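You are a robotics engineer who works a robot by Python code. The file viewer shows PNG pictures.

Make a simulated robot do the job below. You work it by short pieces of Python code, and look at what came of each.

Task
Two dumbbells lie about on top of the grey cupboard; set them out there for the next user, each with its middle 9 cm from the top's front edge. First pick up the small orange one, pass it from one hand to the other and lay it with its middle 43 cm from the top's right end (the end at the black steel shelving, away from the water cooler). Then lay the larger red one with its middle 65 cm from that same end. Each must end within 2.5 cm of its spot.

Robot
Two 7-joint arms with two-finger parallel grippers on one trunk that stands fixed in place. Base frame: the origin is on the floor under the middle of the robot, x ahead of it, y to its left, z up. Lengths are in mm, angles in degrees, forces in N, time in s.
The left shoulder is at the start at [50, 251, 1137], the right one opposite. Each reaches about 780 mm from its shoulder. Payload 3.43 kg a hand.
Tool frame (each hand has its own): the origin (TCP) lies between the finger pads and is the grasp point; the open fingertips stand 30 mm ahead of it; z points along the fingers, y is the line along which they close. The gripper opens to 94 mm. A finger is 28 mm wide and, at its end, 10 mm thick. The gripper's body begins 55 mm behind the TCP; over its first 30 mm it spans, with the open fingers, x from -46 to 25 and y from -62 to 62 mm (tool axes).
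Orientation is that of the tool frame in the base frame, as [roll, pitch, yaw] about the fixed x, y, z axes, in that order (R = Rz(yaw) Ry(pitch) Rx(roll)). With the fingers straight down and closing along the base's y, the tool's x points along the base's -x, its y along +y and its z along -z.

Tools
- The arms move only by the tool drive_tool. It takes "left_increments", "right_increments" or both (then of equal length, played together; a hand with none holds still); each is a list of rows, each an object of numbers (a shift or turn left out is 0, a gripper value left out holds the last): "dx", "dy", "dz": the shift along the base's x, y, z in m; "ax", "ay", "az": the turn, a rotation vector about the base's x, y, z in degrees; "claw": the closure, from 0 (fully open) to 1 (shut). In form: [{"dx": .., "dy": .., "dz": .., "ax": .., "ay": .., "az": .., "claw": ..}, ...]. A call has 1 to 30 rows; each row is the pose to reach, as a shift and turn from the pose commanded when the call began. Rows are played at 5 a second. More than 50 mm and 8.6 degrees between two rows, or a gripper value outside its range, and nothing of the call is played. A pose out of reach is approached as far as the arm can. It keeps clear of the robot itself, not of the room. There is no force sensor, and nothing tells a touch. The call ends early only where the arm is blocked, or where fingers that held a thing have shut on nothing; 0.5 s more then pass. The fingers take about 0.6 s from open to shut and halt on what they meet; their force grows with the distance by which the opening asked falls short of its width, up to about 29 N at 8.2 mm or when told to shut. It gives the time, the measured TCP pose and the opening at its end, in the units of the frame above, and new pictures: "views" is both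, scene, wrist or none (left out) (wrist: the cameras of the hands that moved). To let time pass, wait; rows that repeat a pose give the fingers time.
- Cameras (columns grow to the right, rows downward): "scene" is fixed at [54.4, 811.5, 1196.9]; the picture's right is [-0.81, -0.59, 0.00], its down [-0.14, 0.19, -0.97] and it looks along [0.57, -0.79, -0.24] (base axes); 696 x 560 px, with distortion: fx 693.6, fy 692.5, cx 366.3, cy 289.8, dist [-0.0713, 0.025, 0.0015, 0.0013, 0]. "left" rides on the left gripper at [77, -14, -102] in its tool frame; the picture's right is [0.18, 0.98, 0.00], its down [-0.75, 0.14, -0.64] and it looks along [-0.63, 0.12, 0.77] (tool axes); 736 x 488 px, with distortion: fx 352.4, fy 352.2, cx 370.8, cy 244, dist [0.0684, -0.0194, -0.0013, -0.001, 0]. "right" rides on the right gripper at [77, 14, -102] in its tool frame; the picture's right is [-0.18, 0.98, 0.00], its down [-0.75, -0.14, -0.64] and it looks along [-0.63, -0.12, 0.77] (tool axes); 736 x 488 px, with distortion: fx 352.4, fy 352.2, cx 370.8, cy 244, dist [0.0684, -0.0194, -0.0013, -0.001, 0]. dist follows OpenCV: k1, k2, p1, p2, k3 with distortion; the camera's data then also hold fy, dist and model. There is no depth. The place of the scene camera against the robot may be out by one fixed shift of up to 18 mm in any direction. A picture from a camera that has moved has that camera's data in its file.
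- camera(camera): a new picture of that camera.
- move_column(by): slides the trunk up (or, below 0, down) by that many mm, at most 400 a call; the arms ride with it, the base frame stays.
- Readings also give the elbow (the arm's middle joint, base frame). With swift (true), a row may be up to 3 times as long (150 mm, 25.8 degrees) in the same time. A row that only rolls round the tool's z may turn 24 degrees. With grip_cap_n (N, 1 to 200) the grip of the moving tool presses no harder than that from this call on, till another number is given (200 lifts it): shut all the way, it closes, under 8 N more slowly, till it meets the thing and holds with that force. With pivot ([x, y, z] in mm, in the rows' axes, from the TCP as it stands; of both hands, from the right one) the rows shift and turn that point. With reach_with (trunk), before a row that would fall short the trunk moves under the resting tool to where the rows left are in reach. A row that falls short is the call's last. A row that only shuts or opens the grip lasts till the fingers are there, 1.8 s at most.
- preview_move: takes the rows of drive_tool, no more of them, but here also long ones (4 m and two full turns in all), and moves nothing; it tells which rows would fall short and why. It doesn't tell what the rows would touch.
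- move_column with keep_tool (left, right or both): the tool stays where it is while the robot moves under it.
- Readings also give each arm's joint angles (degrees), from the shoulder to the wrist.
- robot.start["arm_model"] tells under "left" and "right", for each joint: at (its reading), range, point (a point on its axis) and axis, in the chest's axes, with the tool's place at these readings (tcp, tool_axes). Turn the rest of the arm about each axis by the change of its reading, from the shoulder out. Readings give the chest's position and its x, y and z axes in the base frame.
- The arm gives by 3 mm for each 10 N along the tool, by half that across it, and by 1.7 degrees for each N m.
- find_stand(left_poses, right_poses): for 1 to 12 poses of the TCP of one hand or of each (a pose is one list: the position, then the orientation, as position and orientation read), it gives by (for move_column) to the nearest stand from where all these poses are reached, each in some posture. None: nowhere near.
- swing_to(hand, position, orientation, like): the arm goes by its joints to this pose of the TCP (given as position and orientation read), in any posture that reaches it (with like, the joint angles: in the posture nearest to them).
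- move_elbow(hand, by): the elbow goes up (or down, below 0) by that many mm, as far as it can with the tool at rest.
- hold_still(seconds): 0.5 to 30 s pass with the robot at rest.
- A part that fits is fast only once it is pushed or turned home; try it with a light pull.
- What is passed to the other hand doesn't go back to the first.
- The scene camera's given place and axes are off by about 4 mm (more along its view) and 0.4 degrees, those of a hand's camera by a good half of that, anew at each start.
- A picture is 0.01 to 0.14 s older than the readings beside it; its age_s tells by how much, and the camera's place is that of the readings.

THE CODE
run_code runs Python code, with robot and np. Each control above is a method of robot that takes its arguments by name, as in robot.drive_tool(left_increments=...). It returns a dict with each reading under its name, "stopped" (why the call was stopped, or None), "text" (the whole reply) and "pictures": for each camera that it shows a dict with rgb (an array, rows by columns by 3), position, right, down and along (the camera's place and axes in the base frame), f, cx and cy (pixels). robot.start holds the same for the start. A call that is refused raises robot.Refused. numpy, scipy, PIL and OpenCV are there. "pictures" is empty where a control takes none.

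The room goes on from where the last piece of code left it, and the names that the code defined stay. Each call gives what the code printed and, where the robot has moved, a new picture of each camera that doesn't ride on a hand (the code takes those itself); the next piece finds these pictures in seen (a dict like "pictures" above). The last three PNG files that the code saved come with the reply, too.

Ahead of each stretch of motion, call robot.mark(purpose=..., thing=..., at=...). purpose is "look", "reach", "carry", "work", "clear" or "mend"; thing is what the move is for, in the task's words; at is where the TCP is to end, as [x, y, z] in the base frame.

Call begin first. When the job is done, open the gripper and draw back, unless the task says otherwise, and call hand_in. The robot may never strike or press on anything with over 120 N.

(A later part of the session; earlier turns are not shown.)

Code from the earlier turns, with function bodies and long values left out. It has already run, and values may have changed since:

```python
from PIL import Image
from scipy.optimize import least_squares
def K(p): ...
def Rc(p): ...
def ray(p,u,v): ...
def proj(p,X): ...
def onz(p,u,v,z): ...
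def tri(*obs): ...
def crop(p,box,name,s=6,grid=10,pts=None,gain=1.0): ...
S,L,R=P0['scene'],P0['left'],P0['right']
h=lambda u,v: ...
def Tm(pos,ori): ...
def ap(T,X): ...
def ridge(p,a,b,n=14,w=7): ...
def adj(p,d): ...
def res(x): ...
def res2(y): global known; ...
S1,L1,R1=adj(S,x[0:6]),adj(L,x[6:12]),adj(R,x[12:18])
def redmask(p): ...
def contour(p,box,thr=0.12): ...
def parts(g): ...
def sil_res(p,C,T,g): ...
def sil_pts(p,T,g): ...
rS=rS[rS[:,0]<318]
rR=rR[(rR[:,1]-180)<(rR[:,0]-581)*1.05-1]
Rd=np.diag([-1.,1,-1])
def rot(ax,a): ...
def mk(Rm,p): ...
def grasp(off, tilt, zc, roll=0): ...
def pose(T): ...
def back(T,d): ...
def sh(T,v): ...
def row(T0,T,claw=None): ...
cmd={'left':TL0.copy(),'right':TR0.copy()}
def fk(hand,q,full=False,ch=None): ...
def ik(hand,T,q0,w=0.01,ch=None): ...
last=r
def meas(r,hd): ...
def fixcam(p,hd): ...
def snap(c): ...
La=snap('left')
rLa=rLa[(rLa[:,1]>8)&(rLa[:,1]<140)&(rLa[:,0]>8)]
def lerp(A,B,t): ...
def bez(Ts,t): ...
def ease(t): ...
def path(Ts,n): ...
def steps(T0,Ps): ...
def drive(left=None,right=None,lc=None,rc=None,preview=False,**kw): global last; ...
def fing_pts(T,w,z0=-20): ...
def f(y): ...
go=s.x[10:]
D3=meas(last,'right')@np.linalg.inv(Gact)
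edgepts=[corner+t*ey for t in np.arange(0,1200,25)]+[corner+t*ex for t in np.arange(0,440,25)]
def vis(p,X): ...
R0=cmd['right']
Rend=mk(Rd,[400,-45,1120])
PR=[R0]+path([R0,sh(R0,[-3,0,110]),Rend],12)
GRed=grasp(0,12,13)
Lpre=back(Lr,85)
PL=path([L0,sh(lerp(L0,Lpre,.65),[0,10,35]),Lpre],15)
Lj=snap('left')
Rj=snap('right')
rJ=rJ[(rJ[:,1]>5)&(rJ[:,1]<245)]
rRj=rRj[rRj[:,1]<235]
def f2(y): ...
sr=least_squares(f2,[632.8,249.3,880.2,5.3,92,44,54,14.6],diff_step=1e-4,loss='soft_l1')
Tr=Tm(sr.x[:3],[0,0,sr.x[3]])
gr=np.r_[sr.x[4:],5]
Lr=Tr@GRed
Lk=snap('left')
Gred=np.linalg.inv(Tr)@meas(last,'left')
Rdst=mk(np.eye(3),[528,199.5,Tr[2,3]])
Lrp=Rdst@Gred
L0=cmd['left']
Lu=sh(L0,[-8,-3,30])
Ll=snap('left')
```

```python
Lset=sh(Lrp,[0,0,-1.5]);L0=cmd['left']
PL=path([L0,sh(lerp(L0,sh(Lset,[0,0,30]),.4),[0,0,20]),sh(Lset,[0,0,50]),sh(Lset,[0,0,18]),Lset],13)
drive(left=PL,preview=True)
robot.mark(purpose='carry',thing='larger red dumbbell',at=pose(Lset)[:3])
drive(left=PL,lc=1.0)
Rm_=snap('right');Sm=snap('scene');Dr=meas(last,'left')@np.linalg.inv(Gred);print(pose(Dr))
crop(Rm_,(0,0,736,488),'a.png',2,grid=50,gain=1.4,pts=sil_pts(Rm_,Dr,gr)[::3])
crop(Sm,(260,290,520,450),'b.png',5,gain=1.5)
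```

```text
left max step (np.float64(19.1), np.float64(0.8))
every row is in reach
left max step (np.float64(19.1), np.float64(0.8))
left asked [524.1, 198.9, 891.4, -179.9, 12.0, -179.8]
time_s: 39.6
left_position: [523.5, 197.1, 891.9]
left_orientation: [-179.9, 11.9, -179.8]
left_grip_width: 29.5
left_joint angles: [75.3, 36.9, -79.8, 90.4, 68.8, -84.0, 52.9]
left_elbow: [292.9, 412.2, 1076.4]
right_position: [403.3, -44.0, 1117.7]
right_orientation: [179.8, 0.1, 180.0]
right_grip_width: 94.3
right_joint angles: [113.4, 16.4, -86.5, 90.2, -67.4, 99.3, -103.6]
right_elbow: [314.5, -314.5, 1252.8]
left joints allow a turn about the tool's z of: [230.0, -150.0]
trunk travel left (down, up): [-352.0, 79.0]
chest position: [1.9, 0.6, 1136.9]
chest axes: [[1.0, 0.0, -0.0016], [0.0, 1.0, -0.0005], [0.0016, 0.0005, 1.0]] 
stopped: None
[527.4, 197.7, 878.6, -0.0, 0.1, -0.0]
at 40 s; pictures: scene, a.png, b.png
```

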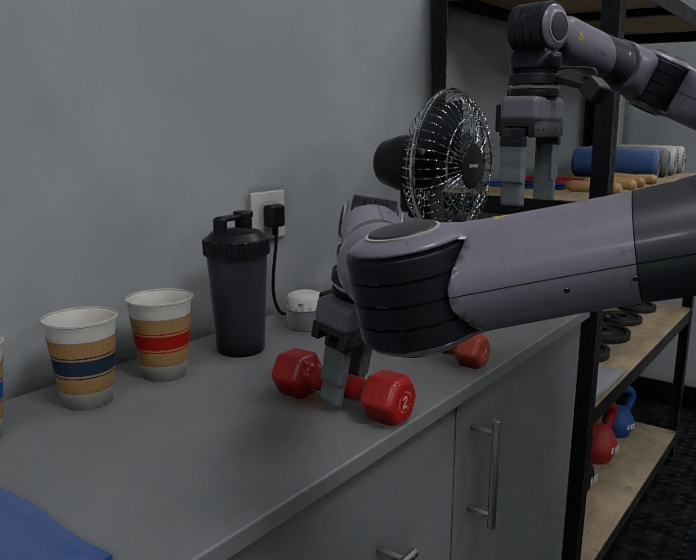

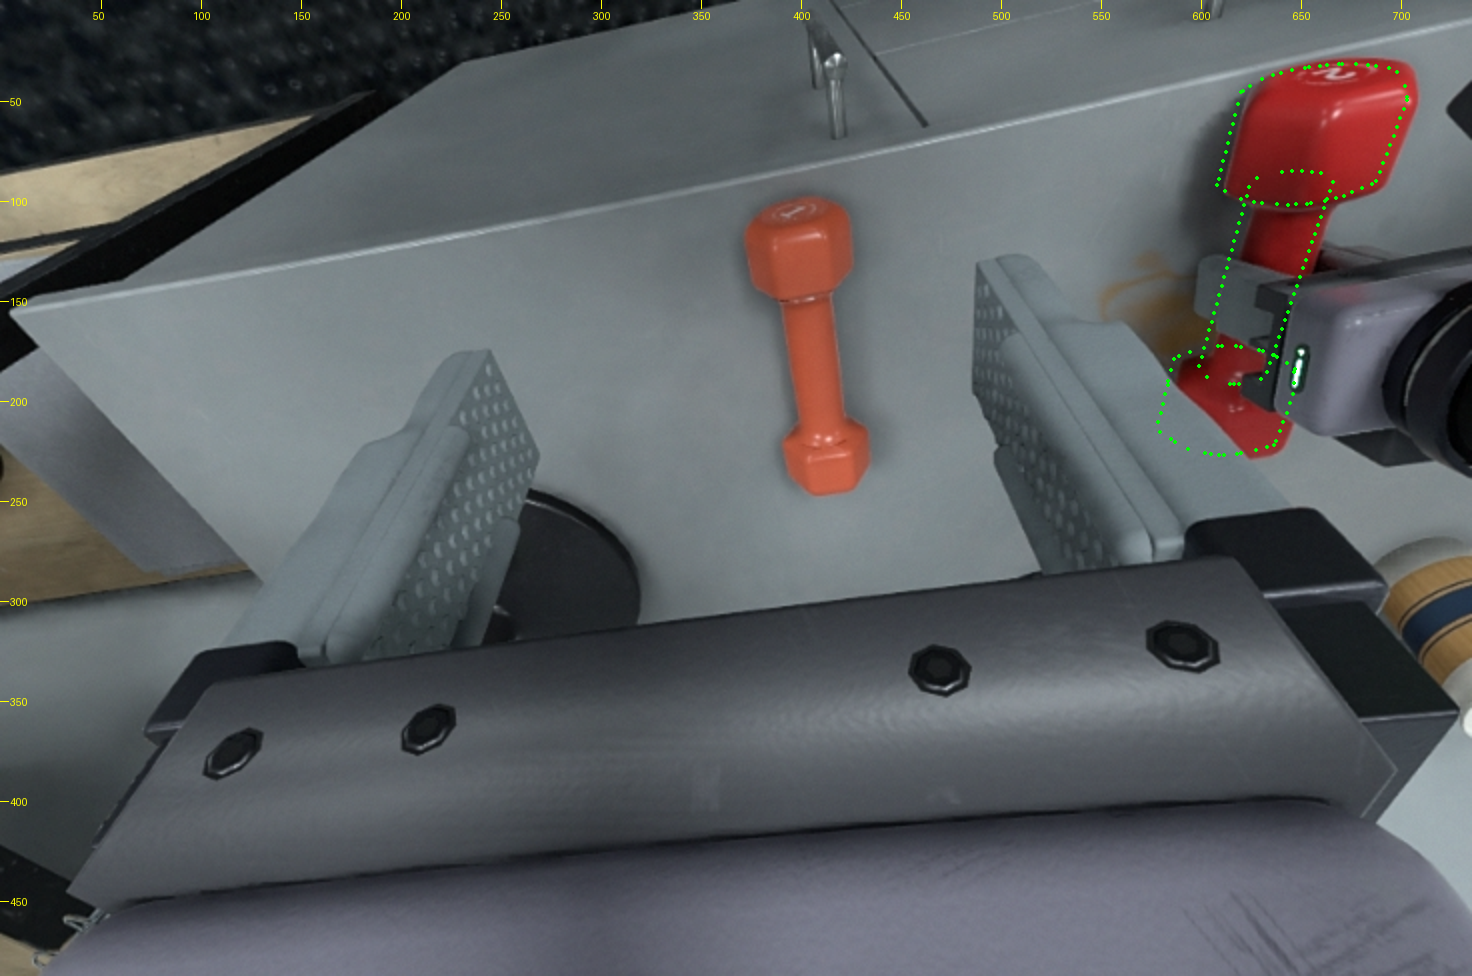

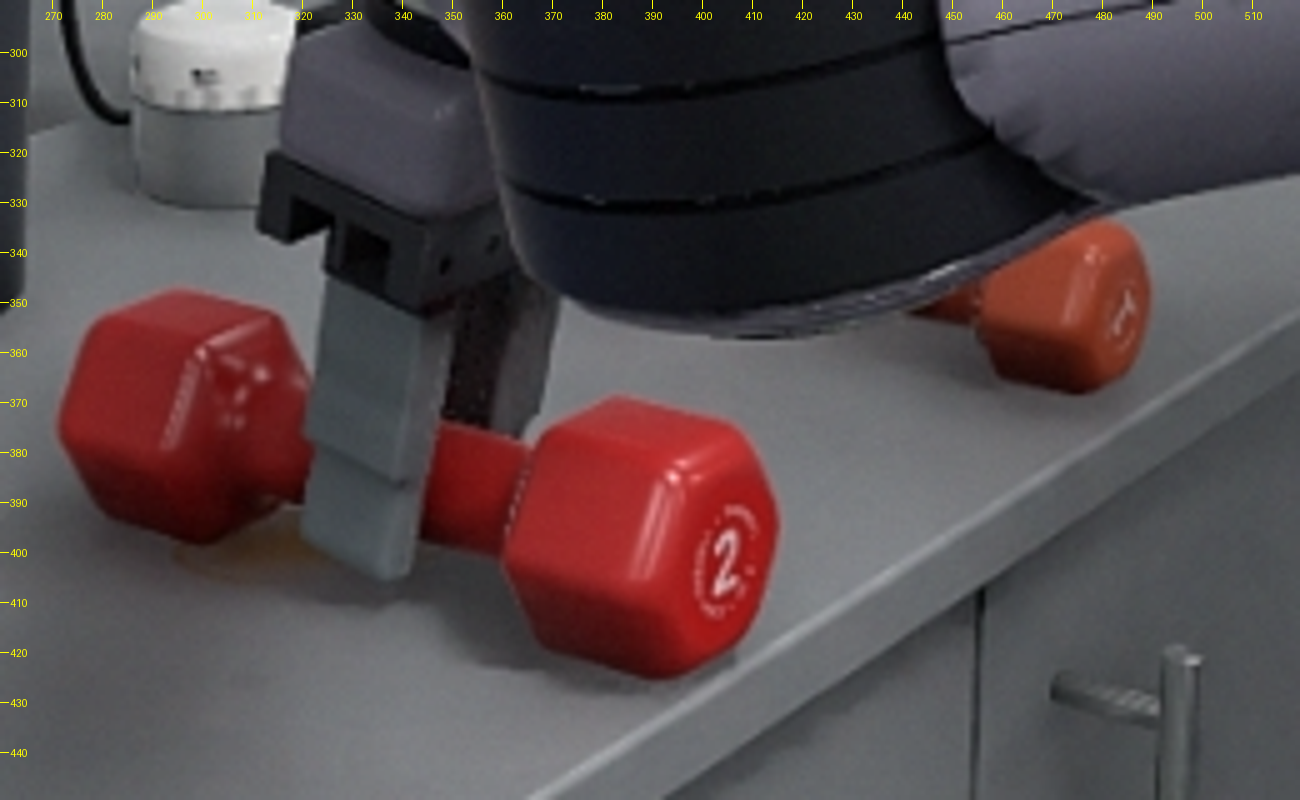

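```python
Lset2=sh(cmd['left'],[0,0,-3])
robot.mark(purpose='carry',thing='larger red dumbbell',at=pose(Lset2)[:3])
drive(left=[Lset2],lc=1.0)
```

```text
left max step (np.float64(3.0), np.float64(0.0))
left asked [524.1, 198.9, 888.4, -179.9, 12.0, -179.8]
time_s: 40.1
left_position: [523.3, 197.6, 891.8]
left_orientation: [-179.9, 11.9, -179.8]
left_grip_width: 29.5
left_joint angles: [75.2, 37.0, -79.8, 90.3, 68.7, -83.9, 52.7]
left_elbow: [292.1, 412.4, 1077.0]
right_position: [402.6, -44.2, 1118.3]
right_orientation: [179.8, 0.1, 180.0]
right_grip_width: 94.3
right_joint angles: [113.4, 16.4, -86.5, 90.2, -67.4, 99.3, -103.6]
right_elbow: [314.5, -314.5, 1252.8]
left joints allow a turn about the tool's z of: [230.0, -150.0]
trunk travel left (down, up): [-352.0, 79.0]
chest position: [1.1, 1.2, 1136.4]
chest axes: [[1.0, 0.0, -0.0009], [0.0, 1.0, -0.0002], [0.0009, 0.0002, 1.0]] 
stopped: None
at 40 s; pictures: scene
```

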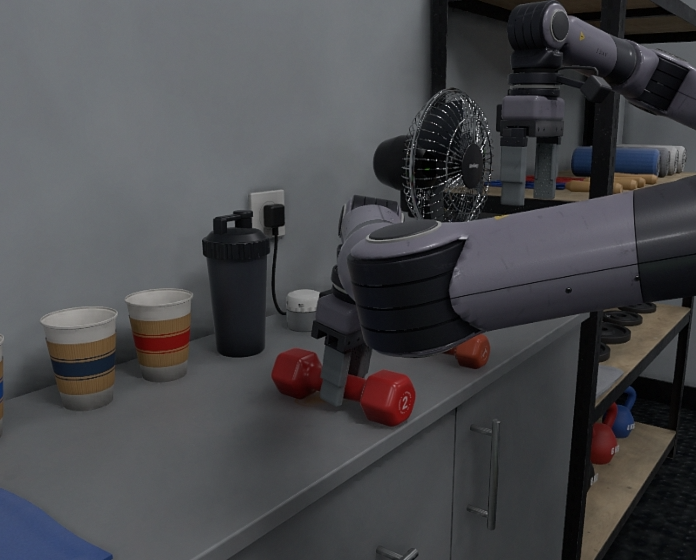

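```python
L0=cmd['left'];Lend=mk(rot('y',-5)@Rd,[425,235,1075])
PL=[L0]+path([L0,back(L0,110),Lend],10)
drive(left=PL,preview=True)
robot.mark(purpose='clear',thing='larger red dumbbell',at=pose(Lend)[:3])
drive(left=PL,lc=[.3,.3,.3,.2,.1]+[0]*6)
Ln=snap('left');Rn=snap('right');Sn=snap('scene')
def fitpose(obs,g,x0):
    s=least_squares(lambda y:np.concatenate([sil_res(p,C,Tm([y[0],y[1]-500,y[2]],[0,0,y[3]-100]),g) for p,C in obs]),np.array(x0)+[0,500,0,100],diff_step=1e-4,loss='soft_l1');return s.x-[0,500,0,100],np.median(abs(s.fun))
o,eo=fitpose([(Rn,contour(Rn,(360,85,445,255),.14)),(Sn,contour(Sn,(375,312,500,369),.14))],np.array([82,34.5,44,13.2,4.2]),[527,-24,875,0])
cr=contour(Rn,(585,20,720,235),.2);cr=cr[cr[:,1]<180]
rr,er=fitpose([(Rn,cr),(Sn,contour(Sn,(265,345,420,430),.2))],gr,[527,198,880,0])
for n,v,e in(('orange',o,eo),('red',rr,er)):print(n,v,round(e,2),'from front',round(v[0]-436.5,1),'from right end',round(v[1]+450,1))
crop(Ln,(0,0,736,488),'a.png',2,grid=50,gain=1.3,pts=sil_pts(Ln,Tm(rr[:3],[0,0,rr[3]]),gr)[::3])
crop(Rn,(0,0,736,488),'b.png',2,grid=50,gain=1.3)
Image.fromarray(np.hstack([S['rgb'],Sn['rgb']])).save('c.png')
```

```text
left max step (np.float64(33.3), np.float64(1.4))
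every row is in reach
left max step (np.float64(33.3), np.float64(1.4))
left asked [425.0, 235.0, 1075.0, -180.0, 5.0, -180.0]
time_s: 44.0
left_position: [424.1, 234.1, 1076.2]
left_orientation: [-180.0, 5.0, -180.0]
left_grip_width: 93.4
left_joint angles: [98.0, 49.0, -75.5, 107.0, 97.1, -105.4, 59.3]
left_elbow: [257.3, 462.4, 1172.2]
right_position: [401.9, -44.0, 1118.4]
right_orientation: [179.8, 0.2, 180.0]
right_grip_width: 94.3
right_joint angles: [113.9, 16.4, -87.5, 90.3, -66.9, 98.5, -103.8]
right_elbow: [312.3, -315.4, 1257.1]
left joints allow a turn about the tool's z of: [230.0, -110.0]
trunk travel left (down, up): [-352.0, 79.0]
chest position: [0.6, -0.1, 1140.4]
chest axes: [[1.0, 0.0, 0.0], [0.0, 1.0, 0.0], [0.0, 0.0, 1.0]] 
stopped: None
orange [529.7 -25.3 875.   -0.1] 0.44 from front 93.2 from right end 424.7
red [526.5 199.6 880.    0.7] 0.79 from front 90.0 from right end 649.6
at 44 s; pictures: scene, a.png, b.png, c.png
```

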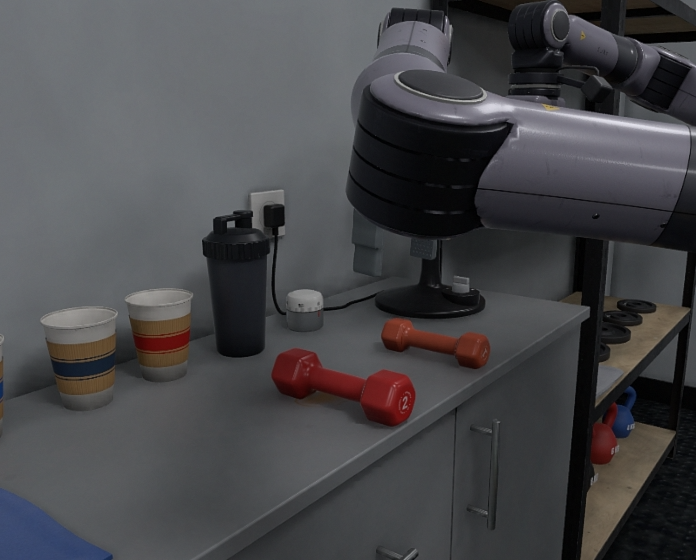

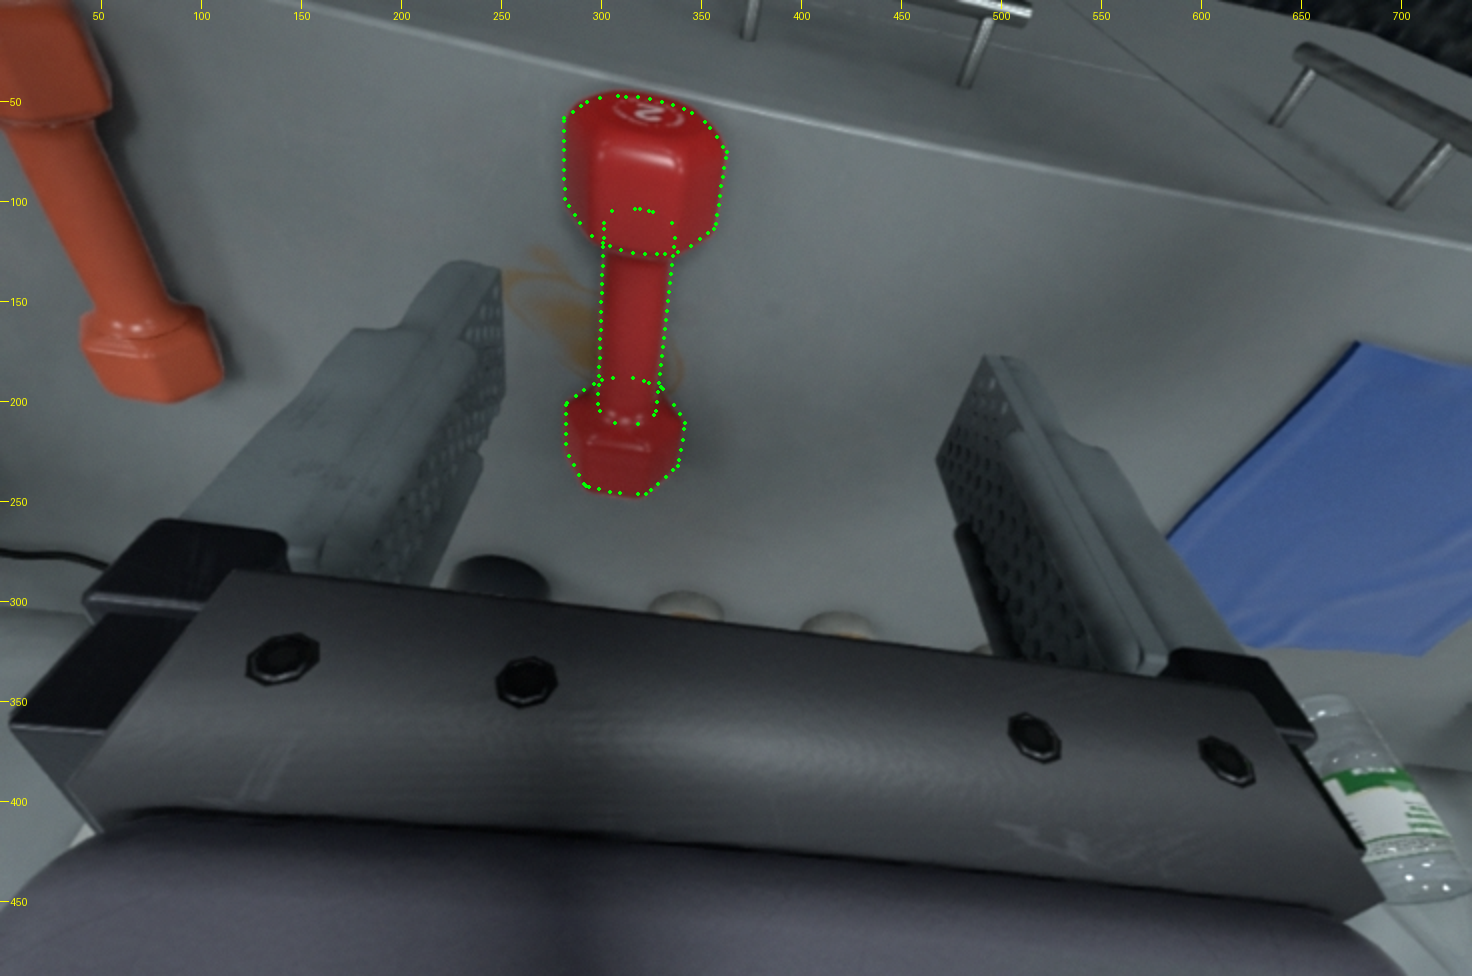

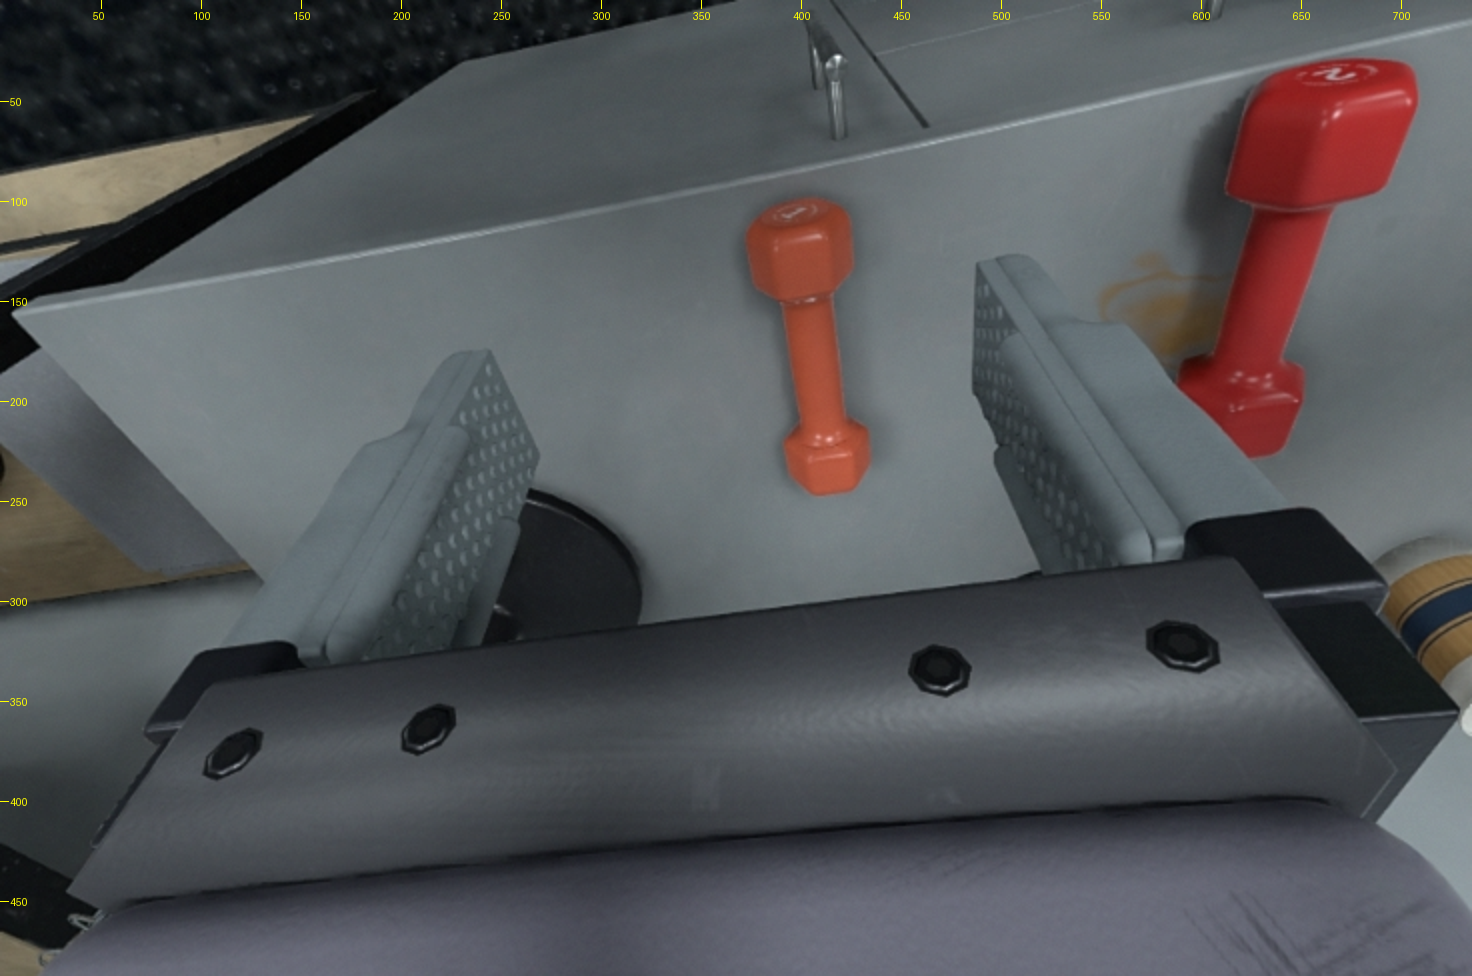

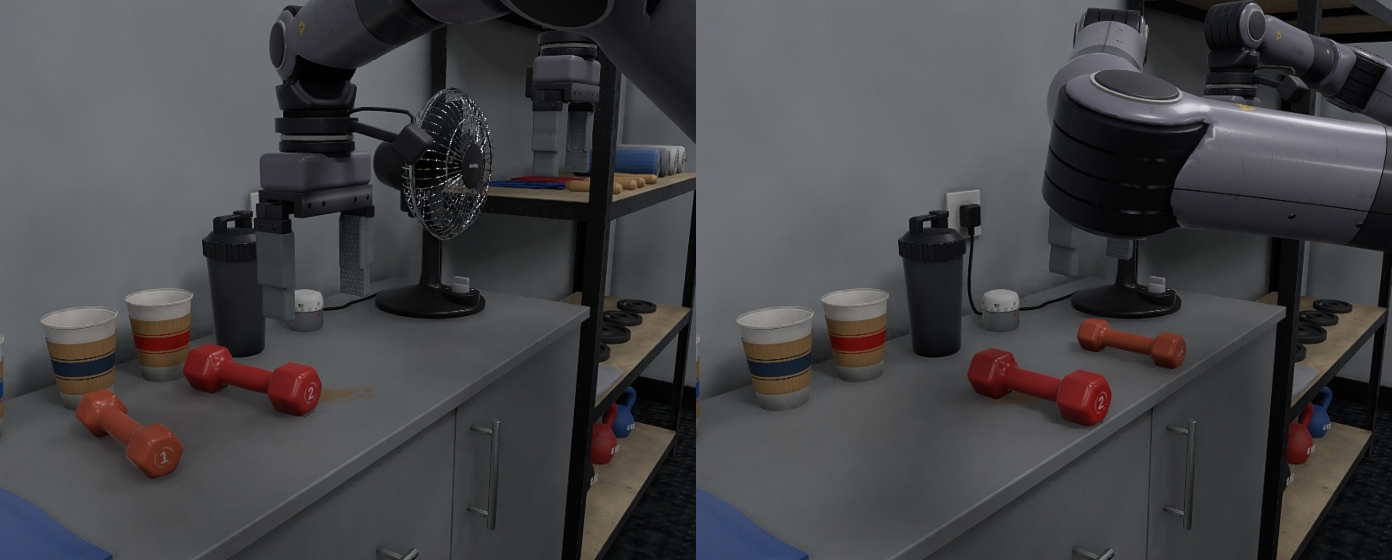

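Request:
hand_in()

```text
Handed in.
```

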